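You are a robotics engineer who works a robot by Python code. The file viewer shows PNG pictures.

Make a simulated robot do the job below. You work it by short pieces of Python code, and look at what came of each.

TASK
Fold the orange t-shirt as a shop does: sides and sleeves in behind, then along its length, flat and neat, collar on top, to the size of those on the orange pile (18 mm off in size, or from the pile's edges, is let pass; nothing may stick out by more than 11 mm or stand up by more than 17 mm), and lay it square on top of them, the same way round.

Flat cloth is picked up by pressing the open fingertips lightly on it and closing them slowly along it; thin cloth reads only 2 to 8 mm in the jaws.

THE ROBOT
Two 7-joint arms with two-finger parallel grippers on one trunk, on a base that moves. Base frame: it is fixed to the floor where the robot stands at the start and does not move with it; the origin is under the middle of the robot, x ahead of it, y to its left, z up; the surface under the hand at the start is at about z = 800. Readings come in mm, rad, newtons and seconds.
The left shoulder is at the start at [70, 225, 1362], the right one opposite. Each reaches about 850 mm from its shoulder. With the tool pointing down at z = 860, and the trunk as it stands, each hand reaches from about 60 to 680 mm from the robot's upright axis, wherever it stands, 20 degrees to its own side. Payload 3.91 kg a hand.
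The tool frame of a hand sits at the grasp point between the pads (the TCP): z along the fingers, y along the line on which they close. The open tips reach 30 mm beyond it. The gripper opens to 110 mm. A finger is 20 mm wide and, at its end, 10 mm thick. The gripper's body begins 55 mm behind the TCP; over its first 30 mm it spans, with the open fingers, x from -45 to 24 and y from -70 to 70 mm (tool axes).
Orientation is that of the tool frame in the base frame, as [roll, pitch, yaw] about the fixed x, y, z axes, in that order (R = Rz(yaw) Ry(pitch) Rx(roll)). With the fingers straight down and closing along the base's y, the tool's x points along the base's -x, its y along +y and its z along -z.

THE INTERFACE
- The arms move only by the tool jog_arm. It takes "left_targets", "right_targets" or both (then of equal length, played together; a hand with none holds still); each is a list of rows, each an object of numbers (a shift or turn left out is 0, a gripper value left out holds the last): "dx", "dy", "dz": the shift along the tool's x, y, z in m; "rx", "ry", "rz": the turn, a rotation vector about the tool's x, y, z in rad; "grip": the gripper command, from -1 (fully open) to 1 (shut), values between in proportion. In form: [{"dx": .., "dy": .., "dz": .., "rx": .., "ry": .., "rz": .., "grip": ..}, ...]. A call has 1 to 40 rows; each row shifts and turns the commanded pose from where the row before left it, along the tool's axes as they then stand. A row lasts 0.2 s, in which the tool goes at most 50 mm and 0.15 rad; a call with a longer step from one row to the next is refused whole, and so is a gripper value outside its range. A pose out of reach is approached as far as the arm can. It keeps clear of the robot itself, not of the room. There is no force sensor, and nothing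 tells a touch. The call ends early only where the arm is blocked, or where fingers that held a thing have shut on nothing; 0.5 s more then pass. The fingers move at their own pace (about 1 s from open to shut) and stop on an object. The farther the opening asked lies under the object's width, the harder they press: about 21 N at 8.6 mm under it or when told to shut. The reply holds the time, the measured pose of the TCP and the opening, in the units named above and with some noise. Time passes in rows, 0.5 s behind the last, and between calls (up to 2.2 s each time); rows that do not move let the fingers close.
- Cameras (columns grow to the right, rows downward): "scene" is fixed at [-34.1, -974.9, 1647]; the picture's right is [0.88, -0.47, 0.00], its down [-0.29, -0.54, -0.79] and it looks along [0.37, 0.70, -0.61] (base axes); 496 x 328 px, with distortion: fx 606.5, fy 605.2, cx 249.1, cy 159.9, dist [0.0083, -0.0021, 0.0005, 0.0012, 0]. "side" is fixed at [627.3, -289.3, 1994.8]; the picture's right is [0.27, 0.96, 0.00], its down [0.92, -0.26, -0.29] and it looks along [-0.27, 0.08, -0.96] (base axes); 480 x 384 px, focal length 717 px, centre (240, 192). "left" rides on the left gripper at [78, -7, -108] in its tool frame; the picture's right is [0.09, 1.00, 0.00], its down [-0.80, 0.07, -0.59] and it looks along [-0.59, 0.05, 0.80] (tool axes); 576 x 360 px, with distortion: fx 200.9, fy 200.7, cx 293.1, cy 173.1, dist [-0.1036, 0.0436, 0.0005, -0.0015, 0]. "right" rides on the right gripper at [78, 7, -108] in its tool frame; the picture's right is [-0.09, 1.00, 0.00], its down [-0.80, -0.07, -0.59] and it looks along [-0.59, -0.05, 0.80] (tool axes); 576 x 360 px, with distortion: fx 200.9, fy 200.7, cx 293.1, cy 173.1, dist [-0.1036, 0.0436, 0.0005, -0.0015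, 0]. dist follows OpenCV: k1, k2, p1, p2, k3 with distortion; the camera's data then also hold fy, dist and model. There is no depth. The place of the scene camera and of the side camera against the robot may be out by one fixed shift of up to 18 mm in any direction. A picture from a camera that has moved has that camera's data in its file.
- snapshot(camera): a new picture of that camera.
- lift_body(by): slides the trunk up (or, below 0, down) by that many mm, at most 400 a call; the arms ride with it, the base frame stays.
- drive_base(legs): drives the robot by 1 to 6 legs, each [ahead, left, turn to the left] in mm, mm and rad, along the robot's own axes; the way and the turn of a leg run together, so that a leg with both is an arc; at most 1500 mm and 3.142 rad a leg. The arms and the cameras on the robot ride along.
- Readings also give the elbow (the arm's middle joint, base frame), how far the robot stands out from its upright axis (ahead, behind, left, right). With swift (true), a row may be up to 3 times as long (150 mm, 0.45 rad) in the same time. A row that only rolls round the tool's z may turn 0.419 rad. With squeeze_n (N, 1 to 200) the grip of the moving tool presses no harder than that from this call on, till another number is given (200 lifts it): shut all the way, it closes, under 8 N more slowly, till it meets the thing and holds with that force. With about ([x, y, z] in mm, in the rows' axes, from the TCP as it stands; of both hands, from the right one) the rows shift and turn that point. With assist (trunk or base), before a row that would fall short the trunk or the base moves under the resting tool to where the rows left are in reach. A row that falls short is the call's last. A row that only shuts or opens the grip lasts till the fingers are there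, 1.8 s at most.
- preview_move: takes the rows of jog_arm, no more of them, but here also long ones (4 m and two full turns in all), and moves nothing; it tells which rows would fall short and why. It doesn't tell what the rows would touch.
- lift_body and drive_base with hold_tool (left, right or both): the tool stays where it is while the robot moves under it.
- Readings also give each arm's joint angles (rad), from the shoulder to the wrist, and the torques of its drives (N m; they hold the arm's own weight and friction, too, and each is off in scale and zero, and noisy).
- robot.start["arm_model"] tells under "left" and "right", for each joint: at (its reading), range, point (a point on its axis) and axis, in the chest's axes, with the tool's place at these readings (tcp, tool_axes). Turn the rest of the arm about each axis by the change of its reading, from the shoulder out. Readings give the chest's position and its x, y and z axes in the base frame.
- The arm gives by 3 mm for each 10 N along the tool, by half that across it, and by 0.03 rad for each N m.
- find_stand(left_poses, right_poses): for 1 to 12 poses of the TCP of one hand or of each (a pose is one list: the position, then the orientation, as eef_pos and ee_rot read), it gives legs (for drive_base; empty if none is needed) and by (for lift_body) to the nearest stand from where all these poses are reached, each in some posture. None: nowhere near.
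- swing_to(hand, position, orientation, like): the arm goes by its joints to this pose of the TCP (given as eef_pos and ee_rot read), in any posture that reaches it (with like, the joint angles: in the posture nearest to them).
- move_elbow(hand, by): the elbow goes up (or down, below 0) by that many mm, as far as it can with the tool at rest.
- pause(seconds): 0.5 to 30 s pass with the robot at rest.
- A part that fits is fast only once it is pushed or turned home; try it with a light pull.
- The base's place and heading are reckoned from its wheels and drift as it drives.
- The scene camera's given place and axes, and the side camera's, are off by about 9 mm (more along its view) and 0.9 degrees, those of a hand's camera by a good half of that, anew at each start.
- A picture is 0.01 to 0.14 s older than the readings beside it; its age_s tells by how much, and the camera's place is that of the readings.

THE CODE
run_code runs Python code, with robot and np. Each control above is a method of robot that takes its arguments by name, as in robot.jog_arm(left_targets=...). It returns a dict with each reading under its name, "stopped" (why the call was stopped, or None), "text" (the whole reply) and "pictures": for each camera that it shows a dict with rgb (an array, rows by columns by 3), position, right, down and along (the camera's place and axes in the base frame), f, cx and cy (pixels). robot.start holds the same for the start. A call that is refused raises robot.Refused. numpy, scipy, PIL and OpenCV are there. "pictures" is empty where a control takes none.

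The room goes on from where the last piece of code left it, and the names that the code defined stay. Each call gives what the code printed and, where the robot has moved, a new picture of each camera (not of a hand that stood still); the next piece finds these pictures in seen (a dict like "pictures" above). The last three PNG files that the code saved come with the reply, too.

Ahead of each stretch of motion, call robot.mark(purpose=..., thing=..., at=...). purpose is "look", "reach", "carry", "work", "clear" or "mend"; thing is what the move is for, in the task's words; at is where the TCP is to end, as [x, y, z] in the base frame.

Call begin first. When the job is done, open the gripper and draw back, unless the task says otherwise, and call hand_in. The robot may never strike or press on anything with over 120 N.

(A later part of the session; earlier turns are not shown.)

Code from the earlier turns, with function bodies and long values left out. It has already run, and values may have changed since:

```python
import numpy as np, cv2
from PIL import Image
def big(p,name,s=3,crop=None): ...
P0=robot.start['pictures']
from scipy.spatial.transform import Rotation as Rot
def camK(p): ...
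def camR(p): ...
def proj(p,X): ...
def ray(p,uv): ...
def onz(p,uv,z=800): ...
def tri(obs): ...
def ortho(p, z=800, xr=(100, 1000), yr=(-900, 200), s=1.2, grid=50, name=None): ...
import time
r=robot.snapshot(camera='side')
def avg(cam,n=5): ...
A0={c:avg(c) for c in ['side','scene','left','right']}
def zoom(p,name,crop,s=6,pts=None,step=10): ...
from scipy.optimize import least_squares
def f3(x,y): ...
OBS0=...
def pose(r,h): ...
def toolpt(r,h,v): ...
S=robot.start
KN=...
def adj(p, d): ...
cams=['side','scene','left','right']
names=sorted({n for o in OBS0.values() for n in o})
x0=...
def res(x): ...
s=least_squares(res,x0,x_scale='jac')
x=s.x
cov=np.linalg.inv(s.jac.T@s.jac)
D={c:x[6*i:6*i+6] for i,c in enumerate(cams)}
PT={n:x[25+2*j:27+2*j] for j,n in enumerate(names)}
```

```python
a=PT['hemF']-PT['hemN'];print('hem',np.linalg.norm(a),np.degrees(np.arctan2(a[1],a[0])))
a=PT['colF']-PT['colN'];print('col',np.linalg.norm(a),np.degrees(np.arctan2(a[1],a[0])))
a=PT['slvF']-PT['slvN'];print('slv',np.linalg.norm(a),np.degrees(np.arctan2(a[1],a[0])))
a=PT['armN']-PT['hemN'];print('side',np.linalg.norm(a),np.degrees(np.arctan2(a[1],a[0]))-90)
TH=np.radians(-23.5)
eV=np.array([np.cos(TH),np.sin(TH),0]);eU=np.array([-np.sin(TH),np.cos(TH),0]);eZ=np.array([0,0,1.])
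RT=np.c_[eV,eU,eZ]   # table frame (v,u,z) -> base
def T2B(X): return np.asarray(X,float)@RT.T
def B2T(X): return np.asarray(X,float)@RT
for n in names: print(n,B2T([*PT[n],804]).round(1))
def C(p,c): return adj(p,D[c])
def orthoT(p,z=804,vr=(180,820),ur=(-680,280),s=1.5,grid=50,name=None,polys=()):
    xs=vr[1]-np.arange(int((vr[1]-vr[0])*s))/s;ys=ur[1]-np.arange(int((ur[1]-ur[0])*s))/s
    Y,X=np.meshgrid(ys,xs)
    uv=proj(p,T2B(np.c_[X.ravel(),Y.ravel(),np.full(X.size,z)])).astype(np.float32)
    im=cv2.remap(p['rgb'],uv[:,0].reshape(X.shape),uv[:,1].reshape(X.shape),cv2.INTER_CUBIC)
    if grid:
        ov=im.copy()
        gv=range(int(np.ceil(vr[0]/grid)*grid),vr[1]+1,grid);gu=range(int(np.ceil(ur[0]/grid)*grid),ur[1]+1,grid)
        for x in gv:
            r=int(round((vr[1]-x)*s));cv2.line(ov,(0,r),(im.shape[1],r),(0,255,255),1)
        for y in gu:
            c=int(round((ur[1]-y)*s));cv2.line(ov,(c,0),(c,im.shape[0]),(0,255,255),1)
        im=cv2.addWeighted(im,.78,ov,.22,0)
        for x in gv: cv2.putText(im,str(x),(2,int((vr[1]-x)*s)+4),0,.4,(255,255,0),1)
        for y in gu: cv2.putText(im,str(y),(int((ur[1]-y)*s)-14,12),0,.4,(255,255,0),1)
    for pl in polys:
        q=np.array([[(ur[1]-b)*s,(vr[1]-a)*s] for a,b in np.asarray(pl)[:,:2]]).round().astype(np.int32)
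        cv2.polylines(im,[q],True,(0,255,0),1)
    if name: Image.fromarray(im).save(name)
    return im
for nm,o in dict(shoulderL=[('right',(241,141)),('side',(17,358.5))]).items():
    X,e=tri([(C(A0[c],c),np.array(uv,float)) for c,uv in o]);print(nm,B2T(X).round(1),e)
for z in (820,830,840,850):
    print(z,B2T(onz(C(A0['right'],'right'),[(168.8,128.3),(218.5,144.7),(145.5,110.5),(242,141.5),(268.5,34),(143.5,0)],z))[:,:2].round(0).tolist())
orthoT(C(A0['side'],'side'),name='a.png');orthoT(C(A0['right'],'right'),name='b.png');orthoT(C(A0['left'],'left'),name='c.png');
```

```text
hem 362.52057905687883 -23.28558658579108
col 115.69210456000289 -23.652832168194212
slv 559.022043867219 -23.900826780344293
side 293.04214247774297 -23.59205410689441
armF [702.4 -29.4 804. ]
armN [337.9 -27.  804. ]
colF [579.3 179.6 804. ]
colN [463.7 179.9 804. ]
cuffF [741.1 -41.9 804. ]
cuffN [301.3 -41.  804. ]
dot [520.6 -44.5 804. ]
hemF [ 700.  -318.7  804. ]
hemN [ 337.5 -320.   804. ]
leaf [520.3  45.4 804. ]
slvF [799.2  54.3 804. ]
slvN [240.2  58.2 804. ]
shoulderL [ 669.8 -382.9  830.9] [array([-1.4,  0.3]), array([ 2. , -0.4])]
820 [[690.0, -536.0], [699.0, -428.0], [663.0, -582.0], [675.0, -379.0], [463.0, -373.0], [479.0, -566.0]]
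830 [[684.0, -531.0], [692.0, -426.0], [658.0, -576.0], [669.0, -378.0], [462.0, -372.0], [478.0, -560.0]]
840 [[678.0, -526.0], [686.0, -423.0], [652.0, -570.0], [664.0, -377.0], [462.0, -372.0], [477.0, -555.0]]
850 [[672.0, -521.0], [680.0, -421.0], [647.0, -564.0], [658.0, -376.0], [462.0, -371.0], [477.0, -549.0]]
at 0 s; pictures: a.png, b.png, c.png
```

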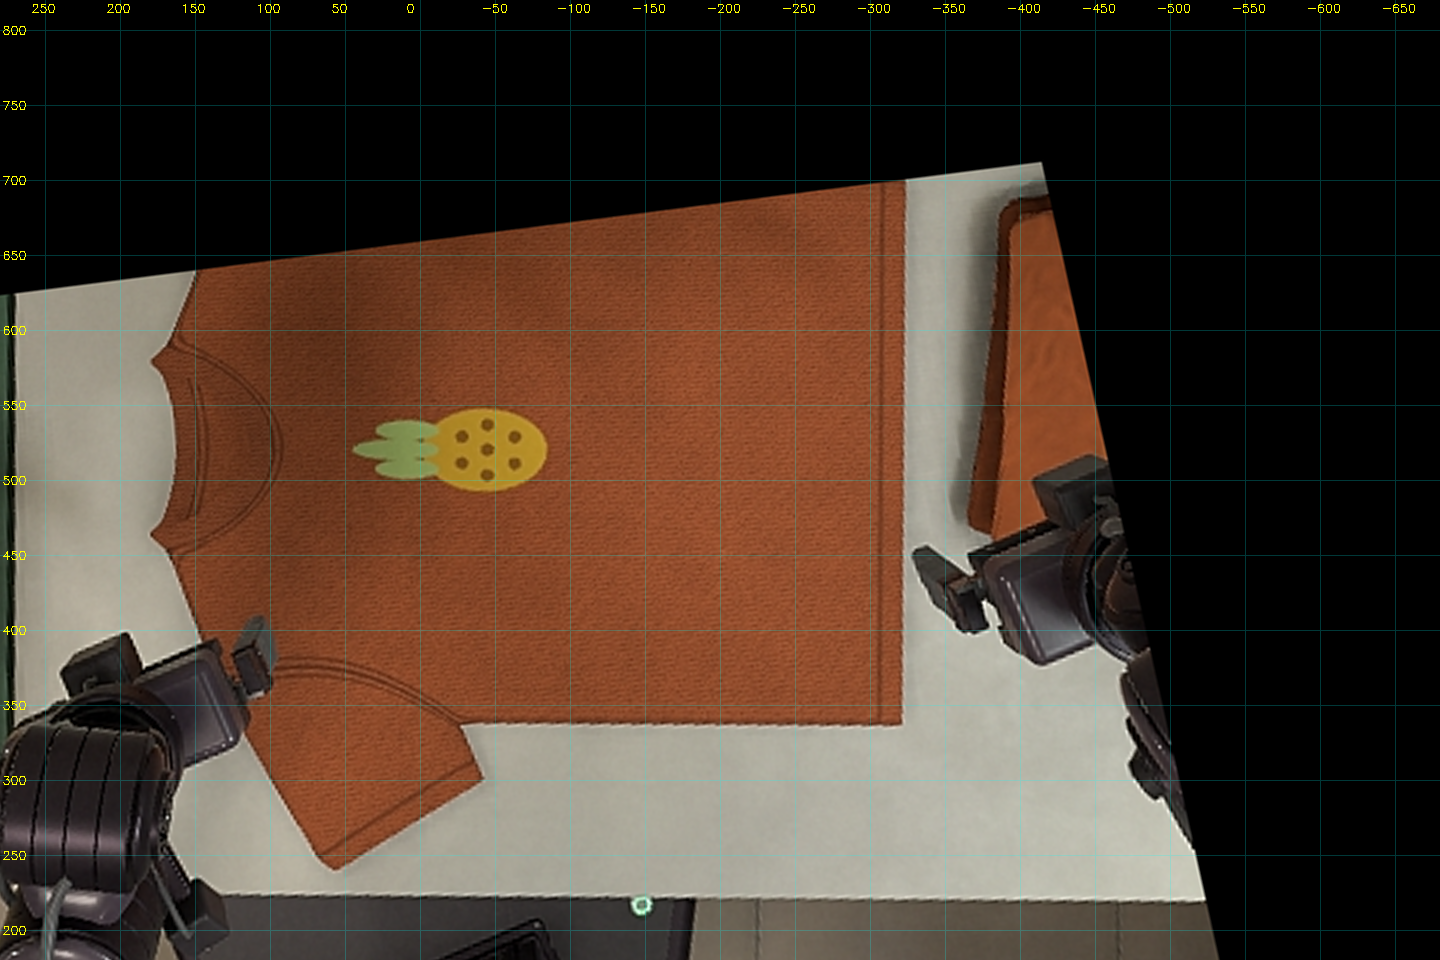

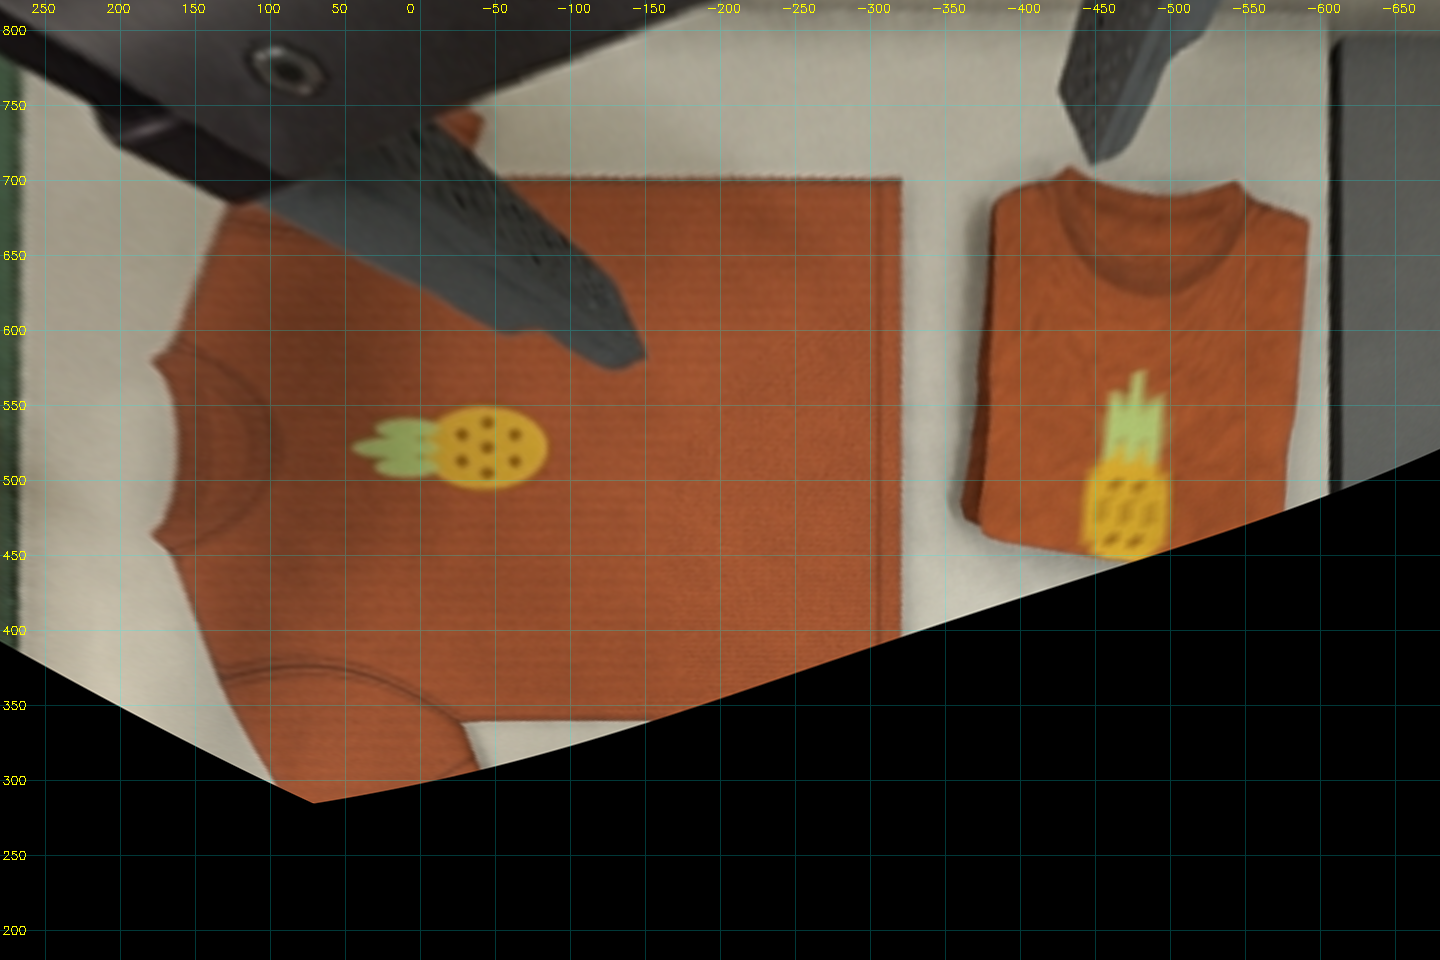

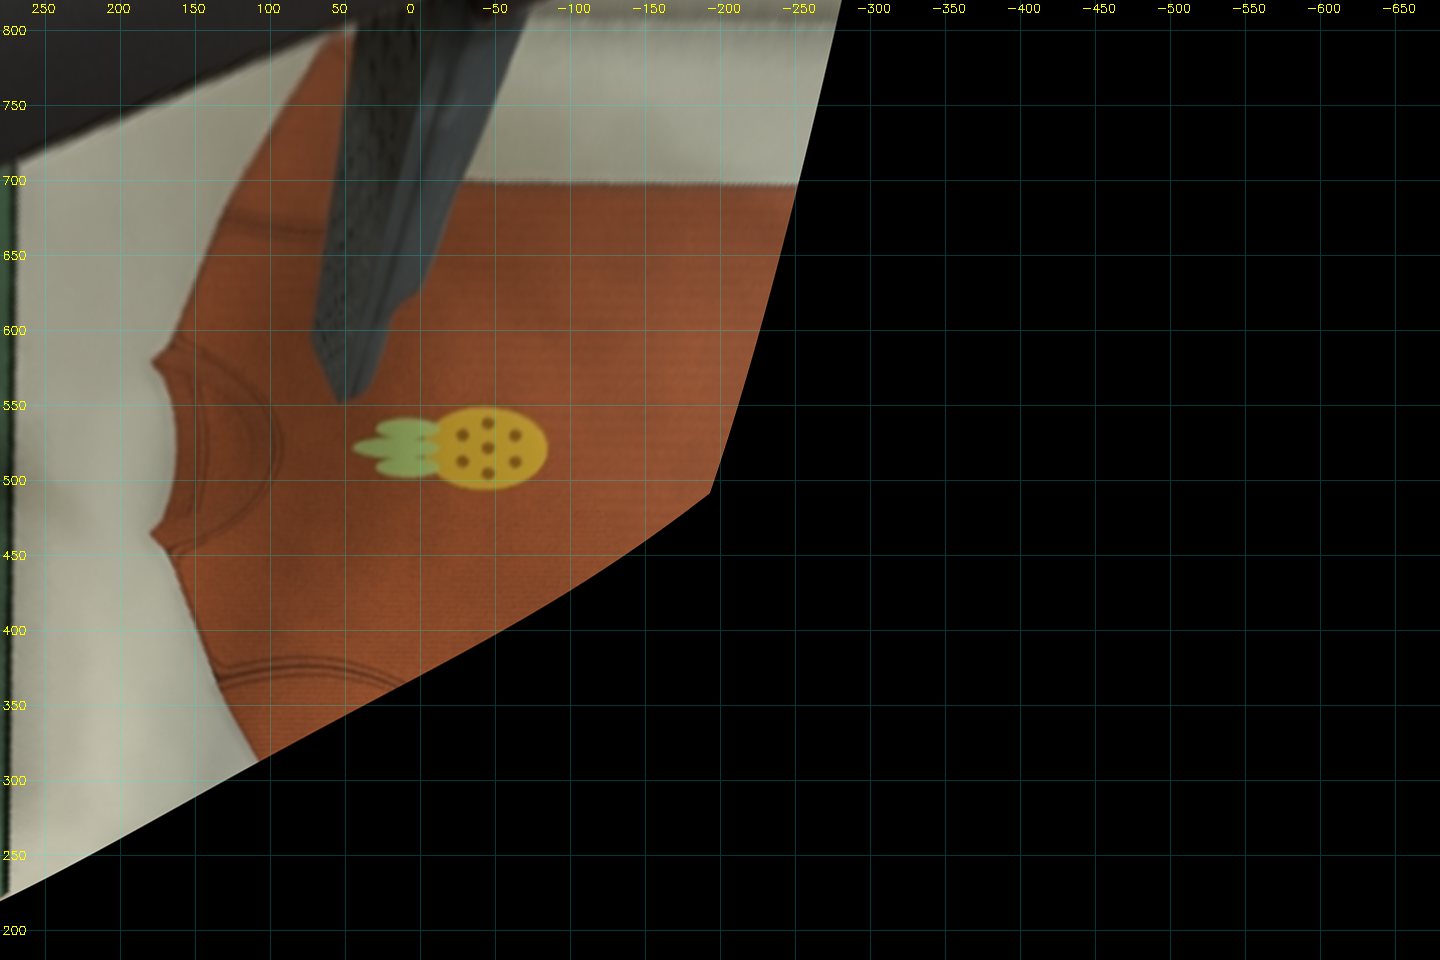

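```python
AM=robot.start['arm_model']
def fk(h,q,full=False):
    m=AM[h];R=np.eye(3);t=np.zeros(3);pts=[];axs=[]
    for i in range(7):
        p=R@np.array(m['point'][i])+t;a=R@np.array(m['axis'][i]);a/=np.linalg.norm(a)
        pts.append(p);axs.append(a)
        Ri=Rot.from_rotvec(a*(q[i]-m['at'][i])).as_matrix()
        R=Ri@R;t=Ri@(t-p)+p
    P=R@np.array(m['tcp'])+t;Rt=R@np.array(m['tool_axes']).T
    return (P,Rt,np.array(pts),np.array(axs)) if full else (P,Rt)
def ik(h,P,R,q0,it=120):
    rg=np.array(AM[h]['range']);q=np.array(q0,float);mid=rg.mean(1);hw=(rg[:,1]-rg[:,0])/2
    for k in range(it):
        p,r,pts,ax=fk(h,q,True)
        e=np.r_[(P-p)/300,Rot.from_matrix(R@r.T).as_rotvec()]
        J=np.r_[np.cross(ax,p-pts).T/300,ax.T]
        Jp=J.T@np.linalg.inv(J@J.T+1e-4*np.eye(6))
        g=-((q-mid)/hw)**5*.3
        dq=Jp@e+(np.eye(7)-Jp@J)@g*(k<it-15)
        dq*=min(1,.2/np.abs(dq).max());q=np.clip(q+dq,rg[:,0]+.02,rg[:,1]-.02)
    p,r=fk(h,q)
    return q,np.linalg.norm(P-p),np.linalg.norm(Rot.from_matrix(R@r.T).as_rotvec()),np.min(np.minimum(q-rg[:,0],rg[:,1]-q))
def Rdown(xang,tilt=0,tiltdir=0):
    # table frame. xang: heading of the tool's x (deg from +v toward +u); fingers lean by tilt toward heading tiltdir
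    a=np.radians(xang);x=np.array([np.cos(a),np.sin(a),0]);z=np.array([0,0,-1.]);R=np.c_[x,np.cross(z,x),z]
    d=np.radians(tiltdir);ax=np.cross(z,[np.cos(d),np.sin(d),0])
    return Rot.from_rotvec(ax*np.radians(tilt)).as_matrix()@R
def chk(stand,path,h,zc=1362):
    v,u,a=stand;Rb=Rot.from_euler('z',a,degrees=True).as_matrix();q=AM[h]['at'];out=[]
    for tip,R in path:
        P=np.array(tip,float)-30*R[:,2]
        q,e,er,m=ik(h,Rb.T@(P-[v,u,zc])-[7,0,0],Rb.T@R,q,50)
        el=Rb@fk(h,q,True)[2][3]+[v,u,zc]
        out.append(f'{tip} e{e:.0f} r{er:.2f} m{m:.2f} q{q.round(1)} el{el.round(0)}')
    return out
pl=[([423,138,900],Rdown(130)),([423,138,803],Rdown(90)),([400,138,1200],Rdown(90)),([600,138,1000],Rdown(90)),([400,138,810],Rdown(90,30,0)),([415,0,900],Rdown(140)),([415,-70,803],Rdown(180)),([480,-100,1100],Rdown(160)),([680,-390,1080],Rdown(86)),([450,-385,840],Rdown(86,45,0))]
pr=[([423,-305,900],Rdown(250)),([423,-305,803],Rdown(270)),([400,-305,1200],Rdown(270)),([600,-305,1000],Rdown(270)),([400,-305,810],Rdown(270,30,0)),([500,-200,900],Rdown(320)),([585,-70,803],Rdown(360)),([640,-160,1100],Rdown(340)),([670,-560,1080],Rdown(266)),([440,-555,840],Rdown(266,45,0))]
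for st in [(50,-230,0),(60,-260,0)]:
    print(st);print('\n'.join(chk(st,pl,'left')));print();print('\n'.join(chk(st,pr,'right')))
```

```text
(50, -230, 0)
[423, 138, 900] e0 r0.00 m0.22 q[-0.2 -0.   0.4  1.9  0.1 -1.8 -1.4] el[  90.   -4. 1062.]
[423, 138, 803] e0 r0.00 m0.37 q[-0.1 -0.   0.5  1.6 -0.6 -1.5 -1.5] el[  96.   -2. 1062.]
[400, 138, 1200] e221 r1.17 m0.02 q[ 0.7  0.2  0.4  2.4 -0.1 -2.  -2. ] el[ 320.   59. 1149.]
[600, 138, 1000] e0 r0.00 m0.05 q[ 0.5  0.1  0.3  1.5 -0.1 -2.  -1.8] el[ 268.   35. 1105.]
[400, 138, 810] e0 r0.00 m0.53 q[-0.6  0.1  0.4  1.9 -0.6 -0.7 -1.2] el[ -38.   45. 1108.]
[415, 0, 900] e0 r0.00 m0.23 q[-0.3  0.1 -0.1  2.1  0.2 -1.8 -0.8] el[  52.   13. 1068.]
[415, -70, 803] e0 r0.00 m0.45 q[-0.2  0.  -0.3  1.7  0.5 -1.5 -0.2] el[  64.    5. 1066.]
[480, -100, 1100] e81 r0.42 m0.02 q[ 0.3  0.  -0.3  2.1  0.1 -2.  -0.1] el[ 229.   -7. 1083.]
[680, -390, 1080] e157 r0.23 m0.02 q[ 1.4 -0.4 -0.1  0.1 -0.  -1.5 -1. ] el[ 392. -116. 1330.]
[450, -385, 840] e0 r0.00 m0.22 q[ 0.8 -0.2 -1.9  1.2 -0.5 -1.4  0.8] el[ 326.  -73. 1158.]

[423, -305, 900] e164 r0.39 m0.02 q[-1.1  2.5  0.8  2.  -0.8 -0.1  1.9] el[ 354. -608. 1460.]
[423, -305, 803] e267 r0.55 m0.02 q[-1.1  2.5  0.6  1.9 -0.6 -0.2  1.5] el[ 353. -610. 1458.]
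[400, -305, 1200] e14 r0.08 m0.02 q[-0.8  2.5  1.2  2.2 -1.2  0.6  1.7] el[ 300. -604. 1546.]
[600, -305, 1000] e162 r0.38 m0.02 q[-1.1  2.5  0.9  1.5 -1.   0.3  1.2] el[ 354. -607. 1462.]
[400, -305, 810] e688 r1.38 m0.02 q[-1.1  2.5  1.6  2.5  0.3 -2.  -0.2] el[ 350. -603. 1475.]
[500, -200, 900] e487 r1.38 m0.02 q[-1.1  2.5  1.1  2.3  1.4 -2.  -1.9] el[ 353. -605. 1466.]
[585, -70, 803] e664 r1.53 m0.02 q[-1.1  2.5  1.2  2.1  1.4 -2.  -2.5] el[ 353. -605. 1467.]
[640, -160, 1100] e504 r1.65 m0.02 q[-1.1  2.5  1.6  2.   1.3 -2.  -2.5] el[ 350. -603. 1476.]
[670, -560, 1080] e445 r1.49 m0.02 q[-1.1  2.1  1.5  2.   1.4 -2.  -2. ] el[ 273. -697. 1436.]
[440, -555, 840] e272 r0.53 m0.02 q[-1.1  2.2 -0.1  2.1  1.1 -0.8 -0. ] el[ 284. -694. 1421.]
(60, -260, 0)
[423, 138, 900] e0 r0.00 m0.22 q[-0.1 -0.   0.5  1.9  0.1 -1.8 -1.5] el[ 106.  -36. 1062.]
[423, 138, 803] e0 r0.00 m0.38 q[-0.1 -0.   0.6  1.6 -0.6 -1.5 -1.6] el[ 112.  -29. 1061.]
[400, 138, 1200] e214 r1.13 m0.02 q[ 0.7  0.2  0.5  2.4 -0.2 -2.  -2.1] el[ 326.   40. 1149.]
[600, 138, 1000] e0 r0.00 m0.05 q[ 0.5  0.1  0.4  1.5 -0.2 -2.  -1.8] el[ 276.   12. 1105.]
[400, 138, 810] e0 r0.00 m0.49 q[-0.6  0.1  0.6  1.8 -0.7 -0.7 -1.3] el[ -20.    6. 1102.]
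[415, 0, 900] e0 r0.00 m0.24 q[-0.3  0.   0.1  2.1  0.1 -1.8 -0.9] el[  52.  -29. 1070.]
[415, -70, 803] e0 r0.00 m0.43 q[-0.3  0.  -0.2  1.8  0.4 -1.5 -0.2] el[  58.  -27. 1069.]
[480, -100, 1100] e85 r0.45 m0.02 q[ 0.3  0.  -0.3  2.2  0.1 -2.  -0.2] el[ 228.  -26. 1079.]
[680, -390, 1080] e91 r0.13 m0.02 q[ 1.3 -0.4 -0.1  0.3 -0.5 -1.6 -0.7] el[ 396. -146. 1295.]
[450, -385, 840] e0 r0.00 m0.36 q[ 0.8 -0.  -2.   1.4 -0.2 -1.4  0.5] el[ 334.  -62. 1147.]

[423, -305, 900] e188 r0.45 m0.02 q[-1.1  2.5  0.8  2.  -0.8 -0.1  2. ] el[ 364. -638. 1461.]
[423, -305, 803] e286 r0.60 m0.02 q[-1.1  2.5  0.7  1.9 -0.6 -0.3  1.6] el[ 364. -639. 1459.]
[400, -305, 1200] e31 r0.15 m0.02 q[-0.8  2.5  1.3  2.2 -1.2  0.6  1.8] el[ 321. -633. 1534.]
[600, -305, 1000] e180 r0.42 m0.02 q[-1.1  2.5  1.   1.5 -1.   0.3  1.3] el[ 364. -636. 1463.]
[400, -305, 810] e408 r0.91 m0.02 q[-1.1  2.5  0.6  2.4  0.5 -1.6  0.5] el[ 363. -641. 1457.]
[500, -200, 900] e498 r1.39 m0.02 q[-1.1  2.5  1.1  2.3  1.4 -2.  -1.8] el[ 363. -635. 1467.]
[585, -70, 803] e676 r1.55 m0.02 q[-1.1  2.5  1.2  2.1  1.4 -2.  -2.4] el[ 363. -635. 1467.]
[640, -160, 1100] e518 r1.67 m0.02 q[-1.1  2.5  1.7  2.   1.3 -2.  -2.5] el[ 360. -633. 1476.]
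[670, -560, 1080] e439 r1.50 m0.02 q[-1.1  2.2  1.5  2.   1.4 -2.  -2. ] el[ 291. -721. 1440.]
[440, -555, 840] e343 r0.73 m0.02 q[-1.1  2.1  0.   2.2  1.4 -0.7 -0.4] el[ 283. -733. 1416.]
at 0 s; pictures: none, as the robot has not moved
```

```python
def rodr(a,th):
    K=np.zeros((len(a),3,3));K[:,0,1]=-a[:,2];K[:,0,2]=a[:,1];K[:,1,0]=a[:,2];K[:,1,2]=-a[:,0];K[:,2,0]=-a[:,1];K[:,2,1]=a[:,0]
    return np.eye(3)+np.sin(th)[:,None,None]*K+(1-np.cos(th))[:,None,None]*(K@K)
def fkb(h,Q):
    m=AM[h];n=len(Q);R=np.tile(np.eye(3),(n,1,1));t=np.zeros((n,3));pts=[];axs=[]
    for i in range(7):
        p=R@np.array(m['point'][i])+t;a0=np.array(m['axis'][i]);a=R@(a0/np.linalg.norm(a0))
        pts.append(p);axs.append(a);Ri=rodr(a,Q[:,i]-m['at'][i])
        R=Ri@R;t=np.einsum('nij,nj->ni',Ri,t-p)+p
    return R@np.array(m['tcp'])+t,R@np.array(m['tool_axes']).T,np.stack(pts,1),np.stack(axs,1)
def ikb(h,P,R,n=150,it=45,Q=None):
    rg=np.array(AM[h]['range'])
    if Q is None: Q=np.random.default_rng(0).uniform(rg[:,0],rg[:,1],(n,7))
    for k in range(it):
        p,r,pts,ax=fkb(h,Q)
        e=np.c_[(P-p)/300,Rot.from_matrix(R@r.transpose(0,2,1)).as_rotvec()]
        J=np.concatenate([np.cross(ax,p[:,None]-pts)/300,ax],2).transpose(0,2,1)
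        dq=np.einsum('nji,nj->ni',J,np.linalg.solve(J@J.transpose(0,2,1)+1e-3*np.eye(6),e[...,None])[...,0])
        dq*=np.minimum(1,.5/(np.abs(dq).max(1)+1e-9))[:,None];Q=np.clip(Q+dq,rg[:,0],rg[:,1])
    p,r,pts,ax=fkb(h,Q)
    ok=(np.linalg.norm(P-p,axis=1)<1)&(Rot.from_matrix(R@r.transpose(0,2,1)).magnitude()<.01)
    m=np.minimum(Q-rg[:,0],rg[:,1]-Q).min(1)
    return Q[ok],m[ok],pts[ok,3]
def chk2(stand,path,h,zc=1362):
    v,u,a=stand;Rb=Rot.from_euler('z',a,degrees=True).as_matrix()
    for tip,R in path:
        P=np.array(tip,float)-30*R[:,2]
        Q,m,el=ikb(h,Rb.T@(P-[v,u,zc])-[7,0,0],Rb.T@R)
        if len(Q)==0: print(tip,'none');continue
        i=m.argmax();print(tip,len(Q),'m%.2f'%m[i],Q[i].round(1),'elbow z',(el[i,2]+zc).round(),'range',(el[:,2].min()+zc).round(),(el[:,2].max()+zc).round())
pl=[([423,138,900],Rdown(130)),([423,138,803],Rdown(90)),([400,138,1200],Rdown(90)),([400,138,1200],Rdown(90,35,0)),([600,138,1000],Rdown(90,30,0)),([400,138,810],Rdown(90,40,0)),([415,0,900],Rdown(140)),([415,-70,803],Rdown(180)),([480,-100,1100],Rdown(160)),([680,-390,1080],Rdown(86,30,0)),([450,-385,840],Rdown(86,45,0))]
pr=[([423,-305,900],Rdown(250)),([423,-305,803],Rdown(270)),([400,-305,1200],Rdown(270)),([400,-305,1200],Rdown(270,35,0)),([600,-305,1000],Rdown(270,30,0)),([400,-305,810],Rdown(270,40,0)),([500,-200,900],Rdown(320)),([585,-70,803],Rdown(360)),([585,-70,803],Rdown(180)),([640,-160,1100],Rdown(340)),([670,-560,1080],Rdown(266,30,0)),([440,-555,840],Rdown(266,45,0)),([670,-560,1080],Rdown(86,30,0)),([440,-555,840],Rdown(86,45,0))]
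t=time.time()
for st in [(30,-230,0)]:
    print(st);chk2(st,pl,'left');print();chk2(st,pr,'right')
print(time.time()-t)
```

```text
(30, -230, 0)
[423, 138, 900] 75 m0.45 [ 1.5  1.2 -2.1  1.8 -1.  -0.1  1.2] elbow z 1346.0 range 1061.0 1466.0
[423, 138, 803] 90 m0.59 [ 1.   1.1 -1.8  1.5 -0.9 -0.2  0.4] elbow z 1280.0 range 1061.0 1340.0
[400, 138, 1200] 36 m0.25 [ 0.   2.3  0.   2.2 -1.1  0.6  0.7] elbow z 1566.0 range 1502.0 1651.0
[400, 138, 1200] none
[600, 138, 1000] 111 m0.70 [ 1.5  1.2 -1.9  1.7 -0.8 -0.3  0.4] elbow z 1350.0 range 1077.0 1503.0
[400, 138, 810] 79 m0.70 [ 0.6  1.3 -1.9  1.8  0.5 -0.5 -0.1] elbow z 1281.0 range 1086.0 1296.0
[415, 0, 900] 55 m0.44 [ 1.5  0.9 -2.1  1.9 -1.  -0.2  1.9] elbow z 1341.0 range 1064.0 1406.0
[415, -70, 803] 63 m0.48 [ 1.2  0.6 -1.9  1.6 -1.  -0.4  2.5] elbow z 1252.0 range 1062.0 1326.0
[480, -100, 1100] 18 m0.33 [ 2.1  0.5 -2.2  1.9 -1.1  0.4  2.6] elbow z 1495.0 range 1420.0 1537.0
[680, -390, 1080] 19 m0.04 [ 1.1 -0.4 -0.8  0.8 -0.7 -1.3 -0.2] elbow z 1242.0 range 1209.0 1307.0
[450, -385, 840] 40 m0.30 [ 0.7 -0.1 -1.9  1.2  0.2 -1.3  0. ] elbow z 1132.0 range 1083.0 1213.0

[423, -305, 900] 54 m0.39 [ 1.5  0.4 -2.1  1.8 -1.1 -0.2  1.7] elbow z 1330.0 range 1062.0 1433.0
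[423, -305, 803] 59 m0.50 [ 1.2  0.4 -2.   1.5 -1.  -0.3  1.1] elbow z 1255.0 range 1062.0 1338.0
[400, -305, 1200] 20 m0.36 [ 2.5  0.5 -2.1  2.2 -1.1  0.6  1.7] elbow z 1578.0 range 1503.0 1645.0
[400, -305, 1200] none
[600, -305, 1000] 64 m0.54 [ 0.4  0.2 -0.4  1.7 -0.9 -1.5 -0.2] elbow z 1092.0 range 1079.0 1481.0
[400, -305, 810] 67 m0.70 [-0.3  0.3 -0.8  1.8  0.8 -0.7 -1.4] elbow z 1084.0 range 1084.0 1265.0
[500, -200, 900] 46 m0.39 [ 1.5 -0.  -2.1  1.3 -1.1  0.1  0.4] elbow z 1331.0 range 1084.0 1408.0
[585, -70, 803] none
[585, -70, 803] none
[640, -160, 1100] 2 m0.03 [ 1.5 -0.4 -0.1  0.1 -1.3 -1.5 -1.1] elbow z 1351.0 range 1351.0 1361.0
[670, -560, 1080] 94 m0.55 [ 1.8  1.  -2.   1.6 -0.9 -0.2  0.6] elbow z 1395.0 range 1105.0 1517.0
[440, -555, 840] 75 m0.65 [ 0.6  1.3 -1.9  1.9  0.5 -0.6 -0.1] elbow z 1273.0 range 1091.0 1297.0
[670, -560, 1080] 84 m0.47 [ 1.8  1.  -1.9  1.6 -0.9 -0.2 -2.5] elbow z 1392.0 range 1105.0 1517.0
[440, -555, 840] 33 m0.53 [-0.6  0.8 -0.2  1.9  0.1 -0.4  2.4] elbow z 1184.0 range 1091.0 1273.0
1.2447361946105957
at 0 s; pictures: none, as the robot has not moved
```

```python
from scipy.spatial.transform import Slerp
from scipy.interpolate import PchipInterpolator
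def tcpT(tip,R): return np.array(tip,float)-30*R[:,2]
def getpose(r,h):
    p,R=pose(r,h);R=RT.T@R;return B2T(p)+30*R[:,2],R     # fingertip point and axes, table frame
CMD={h:getpose(S,h) for h in ('left','right')}
def rows_from(start,poses,grips=None):
    P,R=tcpT(*start),start[1];rows=[]
    for i,(tip,R2) in enumerate(poses):
        P2=tcpT(tip,R2);d=R.T@(P2-P)/1000;rv=Rot.from_matrix(R.T@R2).as_rotvec()
        row=dict(zip(('dx','dy','dz','rx','ry','rz'),map(float,np.r_[d,rv])))
        if grips is not None and grips[i] is not None: row['grip']=float(grips[i])
        rows.append(row);P,R=P2,R2
    return rows
def prev(L=None,Rr=None):
    kw={}
    if L: kw['left_targets']=rows_from(CMD['left'],L)
    if Rr: kw['right_targets']=rows_from(CMD['right'],Rr)
    try: r=robot.preview_move(**kw);print(r['text']);return r
    except robot.Refused as e: print('refused',e)
print(CMD)
def st1(u,xa):
    return [([423,u,870],Rdown(xa)),([423,u,803],Rdown(xa)),([450,u,1000],Rdown(xa)),([420,u,1180],Rdown(xa)),([380,u,1175],Rdown(xa)),([600,u,985],Rdown(xa)),([500,u,900],Rdown(xa,20)),([410,u,812],Rdown(xa,40))]
r=prev(st1(136,90),st1(-303,270))
print({k:v for k,v in r.items() if k not in('text',)})
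```

```text
{'left': (array([419.30245265, 143.98649587, 980.90009805]), array([[-9.17220593e-01, -3.98372048e-01, -2.46891517e-03],
       [-3.98374678e-01,  9.17222533e-01,  6.64067566e-04],
       [ 1.99999867e-03,  1.59264973e-03, -9.99996732e-01]])), 'right': (array([ 525.94931933, -317.46053678, 1072.50009805]), array([[-9.17294399e-01, -3.98202073e-01, -2.46879207e-03],
       [-3.98204704e-01,  9.17296338e-01,  6.64525062e-04],
       [ 1.99999867e-03,  1.59264973e-03, -9.99996732e-01]]))}
left hand would fall short: row 1, 2, 3, 4, 5, 6, 7, 8 (row 1: the arm would meet the robot's body; short by 111.0 mm and 1.972 rad; another posture of the arm reaches the last pose; with assist the robot looks for a place from which the rows are in reach)
{'stopped': None, 'left hand would fall short': "row 1, 2, 3, 4, 5, 6, 7, 8 (row 1: the arm would meet the robot's body; short by 111.0 mm and 1.972 rad; another posture of the arm reaches the last pose; with assist the robot looks for a place from which the rows are in reach)", 'pictures': {}}
at 0 s; pictures: scene, side
```

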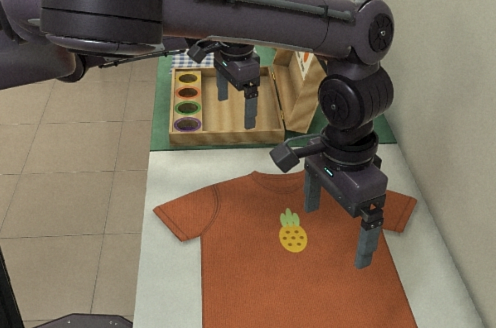

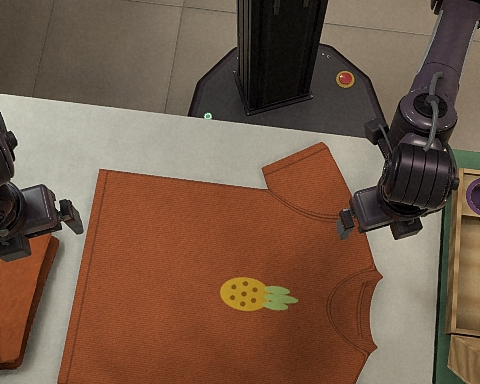

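```python
print('A');prev([([423,138,870],Rdown(180))]+st1(136,90))
print('B');prev(st1(136,270))
print('C');prev([([423,138,850],Rdown(140))]+st1(136,90)[1:])
st=(-2.2,-2.6,23.44)
chk2(st,st1(136,90),'left');print();chk2(st,st1(136,270),'left');print();chk2(st,st1(-303,270),'right')
```

```text
A
left hand would fall short: row 1, 2, 3, 4, 5, 6, 7, 8, 9 (row 1: the arm would meet the robot's body; short by 111.0 mm and 0.419 rad; another posture of the arm reaches the last pose; with assist the robot looks for a place from which the rows are in reach)
B
left hand would fall short: row 1, 3, 4, 5, 6 (row 1: the arm would meet the robot's body; short by 12.0 mm and 0.122 rad; another posture of the arm reaches the last pose; with assist the robot looks for a place from which the rows are in reach)
C
left hand would fall short: row 1, 2, 3, 4, 5, 6, 7, 8 (row 1: the arm would meet the robot's body; short by 131.0 mm and 1.117 rad; another posture of the arm reaches the last pose; with assist the robot looks for a place from which the rows are in reach)
[423, 136, 870] 52 m0.36 [ 1.4 -0.  -2.   1.2 -1.1 -0.   0.9] elbow z 1294.0 range 1078.0 1383.0
[423, 136, 803] 48 m0.34 [ 1.1 -0.1 -1.8  1.  -1.1 -0.3  0.6] elbow z 1220.0 range 1080.0 1312.0
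[450, 136, 1000] 35 m0.30 [ 1.7 -0.  -2.   1.4 -1.2  0.2  1. ] elbow z 1398.0 range 1101.0 1493.0
[420, 136, 1180] 22 m0.39 [ 2.4 -0.  -2.1  1.7 -0.9  0.7  1.3] elbow z 1566.0 range 1486.0 1613.0
[380, 136, 1175] 22 m0.47 [ 2.4  0.1 -2.1  1.8 -0.9  0.7  1.4] elbow z 1573.0 range 1483.0 1627.0
[600, 136, 985] none
[500, 136, 900] 54 m0.47 [ 1.3  0.1 -1.9  1.3 -1.  -0.4  0.8] elbow z 1283.0 range 1080.0 1400.0
[410, 136, 812] 71 m0.84 [ 0.6  0.4 -1.6  1.6  0.2 -0.9 -0.5] elbow z 1123.0 range 1063.0 1285.0

[423, 136, 870] 67 m0.36 [ 1.4 -0.  -2.   1.2 -1.1 -0.  -2.3] elbow z 1296.0 range 1078.0 1383.0
[423, 136, 803] 54 m0.33 [ 1.1 -0.  -1.8  0.9 -1.1 -0.3 -2.6] elbow z 1216.0 range 1080.0 1312.0
[450, 136, 1000] 35 m0.30 [ 1.8 -0.1 -2.2  1.4 -1.   0.4 -2. ] elbow z 1428.0 range 1099.0 1493.0
[420, 136, 1180] 12 m0.40 [ 2.3 -0.  -2.1  1.7 -1.   0.7 -1.9] elbow z 1563.0 range 1486.0 1613.0
[380, 136, 1175] 12 m0.48 [ 2.4  0.1 -2.   1.8 -1.   0.7 -1.8] elbow z 1567.0 range 1483.0 1627.0
[600, 136, 985] none
[500, 136, 900] 70 m0.48 [ 1.3  0.1 -1.8  1.3 -1.  -0.5 -2.4] elbow z 1266.0 range 1080.0 1400.0
[410, 136, 812] 86 m0.78 [ 0.2  0.4 -1.3  1.6  0.3 -0.8  2.2] elbow z 1085.0 range 1063.0 1285.0

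[423, -303, 870] 96 m0.60 [ 1.   1.6 -1.8  1.9 -0.8 -0.2  0.6] elbow z 1358.0 range 1068.0 1450.0
[423, -303, 803] 102 m0.78 [ 0.4  1.5 -1.3  1.7 -0.7 -0.2  0.6] elbow z 1315.0 range 1064.0 1343.0
[450, -303, 1000] 72 m0.41 [ 0.1  2.  -0.7  2.1 -0.9  0.1  0.8] elbow z 1469.0 range 1326.0 1566.0
[420, -303, 1180] 65 m0.23 [ 0.6  2.3 -0.6  2.3 -1.2  0.5  0.8] elbow z 1537.0 range 1486.0 1657.0
[380, -303, 1175] 67 m0.10 [ 0.8  2.3 -0.7  2.4 -1.3  0.5  0.8] elbow z 1515.0 range 1480.0 1657.0
[600, -303, 985] 68 m0.43 [1.8 0.1 2.1 1.5 1.  0.3 1.9] elbow z 1421.0 range 1089.0 1505.0
[500, -303, 900] 109 m0.53 [ 1.2  1.7 -2.   2.  -0.5 -0.4  0.5] elbow z 1365.0 range 1062.0 1466.0
[410, -303, 812] 66 m0.66 [ 0.   1.4 -1.6  1.9  0.8 -0.6 -0. ] elbow z 1292.0 range 1112.0 1294.0
at 0 s; pictures: scene, side
```

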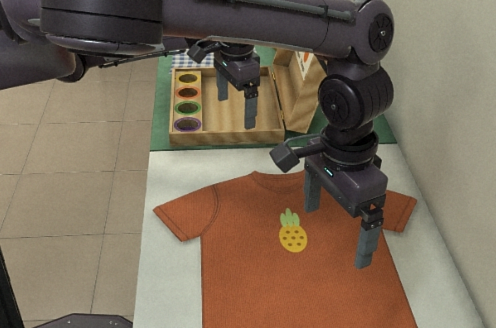

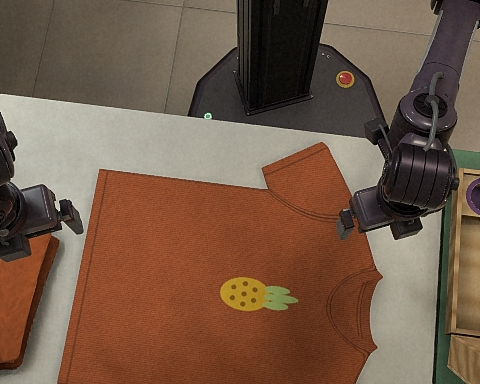

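```python
for st in [(20,-85,0),(-20,-85,0)]:
    for zc in (1362,1430):
        print(st,zc);chk2(st,st1(136,90),'left',zc)
def cont(stand,path,h,q0,zc=1362):
    pass
```

```text
(20, -85, 0) 1362
[423, 136, 870] 53 m0.45 [ 1.4  0.8 -2.   1.8 -1.  -0.2  0.9] elbow z 1313.0 range 1063.0 1390.0
[423, 136, 803] 58 m0.56 [ 1.2  0.7 -2.   1.6 -0.9 -0.3  0.8] elbow z 1272.0 range 1062.0 1339.0
[450, 136, 1000] 47 m0.28 [ 1.8  0.8 -2.1  1.9 -1.2  0.   1.1] elbow z 1402.0 range 1326.0 1492.0
[420, 136, 1180] 53 m0.21 [ 2.5  0.8 -2.3  2.2 -1.3  0.5  1.2] elbow z 1532.0 range 1486.0 1597.0
[380, 136, 1175] 56 m0.19 [-0.5  2.3  0.8  2.3 -1.2  0.5  1.3] elbow z 1529.0 range 1480.0 1607.0
[600, 136, 985] 43 m0.27 [ 1.8  0.4 -2.3  1.3 -1.   0.4  0.9] elbow z 1409.0 range 1108.0 1442.0
[500, 136, 900] 66 m0.63 [ 1.3  0.9 -1.9  1.9 -0.8 -0.5  0.8] elbow z 1310.0 range 1062.0 1400.0
[410, 136, 812] 83 m0.64 [ 0.6  1.  -1.9  1.9  0.5 -0.8 -0.2] elbow z 1216.0 range 1108.0 1260.0
(20, -85, 0) 1430
[423, 136, 870] 58 m0.56 [ 1.2  0.7 -2.   1.6 -0.9 -0.3  0.8] elbow z 1340.0 range 1130.0 1406.0
[423, 136, 803] 59 m0.65 [ 1.   0.7 -1.9  1.4 -0.8 -0.3  0.6] elbow z 1287.0 range 1130.0 1352.0
[450, 136, 1000] 36 m0.39 [ 1.6  0.8 -2.1  1.8 -1.1 -0.1  1. ] elbow z 1432.0 range 1130.0 1504.0
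[420, 136, 1180] 50 m0.23 [ 2.3  0.8 -2.3  2.2 -1.2  0.3  1.2] elbow z 1570.0 range 1497.0 1641.0
[380, 136, 1175] 49 m0.19 [ 2.3  0.9 -2.3  2.3 -1.2  0.3  1.3] elbow z 1551.0 range 1493.0 1652.0
[600, 136, 985] 62 m0.36 [ 1.5  0.4 -2.   1.1 -1.1  0.2  0.7] elbow z 1402.0 range 1169.0 1461.0
[500, 136, 900] 68 m0.81 [-0.   0.4 -0.2  1.7 -0.6 -1.1 -0.6] elbow z 1152.0 range 1131.0 1414.0
[410, 136, 812] 79 m0.90 [ 0.3  0.9 -1.5  1.6  0.5 -0.7 -0.4] elbow z 1226.0 range 1162.0 1286.0
(-20, -85, 0) 1362
[423, 136, 870] 50 m0.46 [ 1.4  0.7 -2.   1.6 -1.  -0.2  0.9] elbow z 1317.0 range 1061.0 1390.0
[423, 136, 803] 62 m0.56 [ 1.2  0.7 -2.   1.5 -0.9 -0.2  0.8] elbow z 1272.0 range 1061.0 1338.0
[450, 136, 1000] 46 m0.35 [ 1.9  0.7 -2.2  1.8 -1.1  0.1  1. ] elbow z 1417.0 range 1326.0 1480.0
[420, 136, 1180] 50 m0.21 [ 2.4  0.7 -2.3  2.  -1.3  0.5  1.1] elbow z 1532.0 range 1487.0 1580.0
[380, 136, 1175] 51 m0.22 [ 2.5  0.8 -2.3  2.2 -1.2  0.5  1.2] elbow z 1530.0 range 1482.0 1596.0
[600, 136, 985] 58 m0.26 [ 1.6  0.4 -2.1  0.9 -1.2  0.3  0.6] elbow z 1367.0 range 1132.0 1419.0
[500, 136, 900] 66 m0.62 [ 1.3  0.8 -1.9  1.7 -0.8 -0.5  0.7] elbow z 1306.0 range 1061.0 1397.0
[410, 136, 812] 83 m0.70 [ 0.7  1.  -1.8  1.8  0.4 -0.8 -0.1] elbow z 1216.0 range 1090.0 1276.0
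(-20, -85, 0) 1430
[423, 136, 870] 61 m0.56 [ 1.2  0.7 -2.   1.5 -0.9 -0.2  0.8] elbow z 1340.0 range 1129.0 1405.0
[423, 136, 803] 69 m0.65 [ 0.1  0.3 -0.2  1.2 -0.8 -1.2 -0.6] elbow z 1144.0 range 1130.0 1350.0
[450, 136, 1000] 37 m0.40 [ 1.6  0.7 -2.1  1.7 -1.1 -0.   0.9] elbow z 1433.0 range 1134.0 1502.0
[420, 136, 1180] 51 m0.21 [ 2.3  0.7 -2.4  2.  -1.1  0.4  1.2] elbow z 1575.0 range 1498.0 1624.0
[380, 136, 1175] 49 m0.22 [ 2.3  0.8 -2.3  2.2 -1.2  0.3  1.2] elbow z 1568.0 range 1494.0 1639.0
[600, 136, 985] 76 m0.40 [ 1.5  0.3 -2.2  0.8 -1.1  0.4  0.6] elbow z 1398.0 range 1194.0 1436.0
[500, 136, 900] 67 m0.79 [ 0.1  0.4 -0.3  1.5 -0.7 -1.1 -0.6] elbow z 1153.0 range 1129.0 1415.0
[410, 136, 812] 78 m0.97 [ 0.4  0.8 -1.6  1.5  0.4 -0.7 -0.3] elbow z 1229.0 range 1148.0 1298.0
at 0 s; pictures: none, as the robot has not moved
```

```python
robot.mark(purpose='reach',thing='orange t-shirt',at=T2B([423,136,900]).tolist())
r=robot.drive_base(legs=[[-10,-83,-0.41]]);print(r['text'])
R1=r
CMD={h:getpose(r,h) for h in ('left','right')}
for h in CMD: print(h,CMD[h][0].round(1),CMD[h][1].round(3).tolist())
```

```text
clock: 1.8
left_eef_pos: [367.8, -281.7, 1010.4]
left_ee_rot: [-3.142, -0.003, 2.735]
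left_grip_width: 109.9
left_joint angles: [0.284, -0.134, -0.651, 1.656, 0.175, -1.969, 0.499]
left_joint torques: [17.05, -9.4, 1.51, 6.23, -0.03, -0.2, 0.18]
left_elbow: [196.0, 15.0, 1083.0]
right_eef_pos: [103.9, -675.4, 1103.2]
right_ee_rot: [-3.142, -0.003, 2.735]
right_grip_width: 109.9
right_joint angles: [0.089, 1.934, -0.374, 1.887, -1.197, 0.26, 1.85]
right_joint torques: [6.73, 15.15, 6.24, -3.13, 0.05, -0.02, 0.04]
right_elbow: [-154.0, -575.0, 1463.0]
trunk travel left (down, up): [-857.0, 83.0]
robot x, y, heading: [-27.0, -79.4, -0.408]
stands out: [490.0, 260.0, 290.0, 580.0]
chest position: [-22.0, -79.4, 1361.7]
chest axes: [[0.9183, -0.3959, -0.0037], [0.396, 0.9183, 0.0004], [0.0033, -0.0018, 1.0]]
left [ 449.5 -111.7  980.4] [[-1.0, -0.004, -0.003], [-0.004, 1.0, 0.0], [0.003, 0.0, -1.0]]
right [ 364.5 -577.9 1073.2] [[-1.0, -0.004, -0.003], [-0.004, 1.0, 0.0], [0.003, 0.0, -1.0]]
at 2 s; pictures: scene, right, left, side
```

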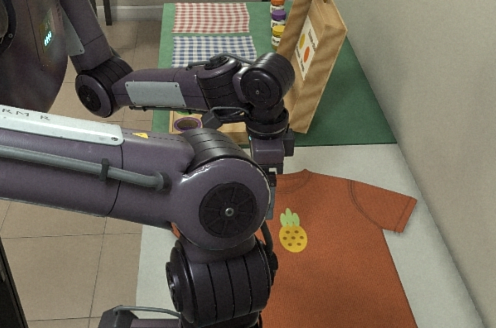

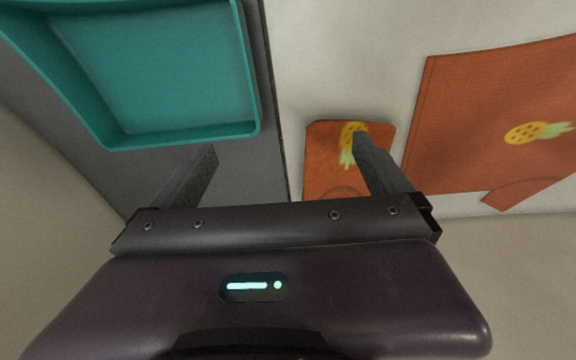

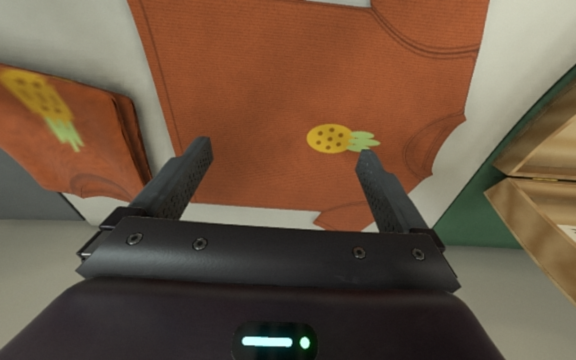

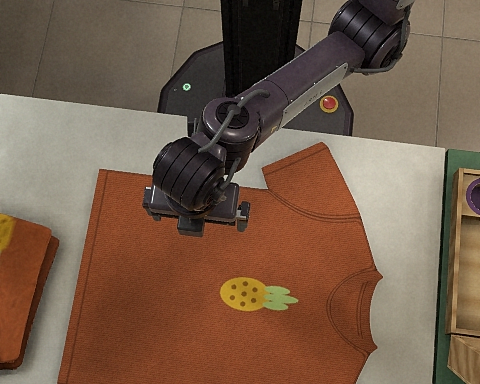

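```python
A1={c:avg(c) for c in ['side','scene','left','right']}
zoom(A1['left'],'a.png',(0,40,190,230),6);zoom(A1['right'],'b.png',(280,40,576,225),5);zoom(A1['side'],'c.png',(0,190,120,384),6)
```

```text
at 2 s; pictures: a.png, b.png, c.png
```

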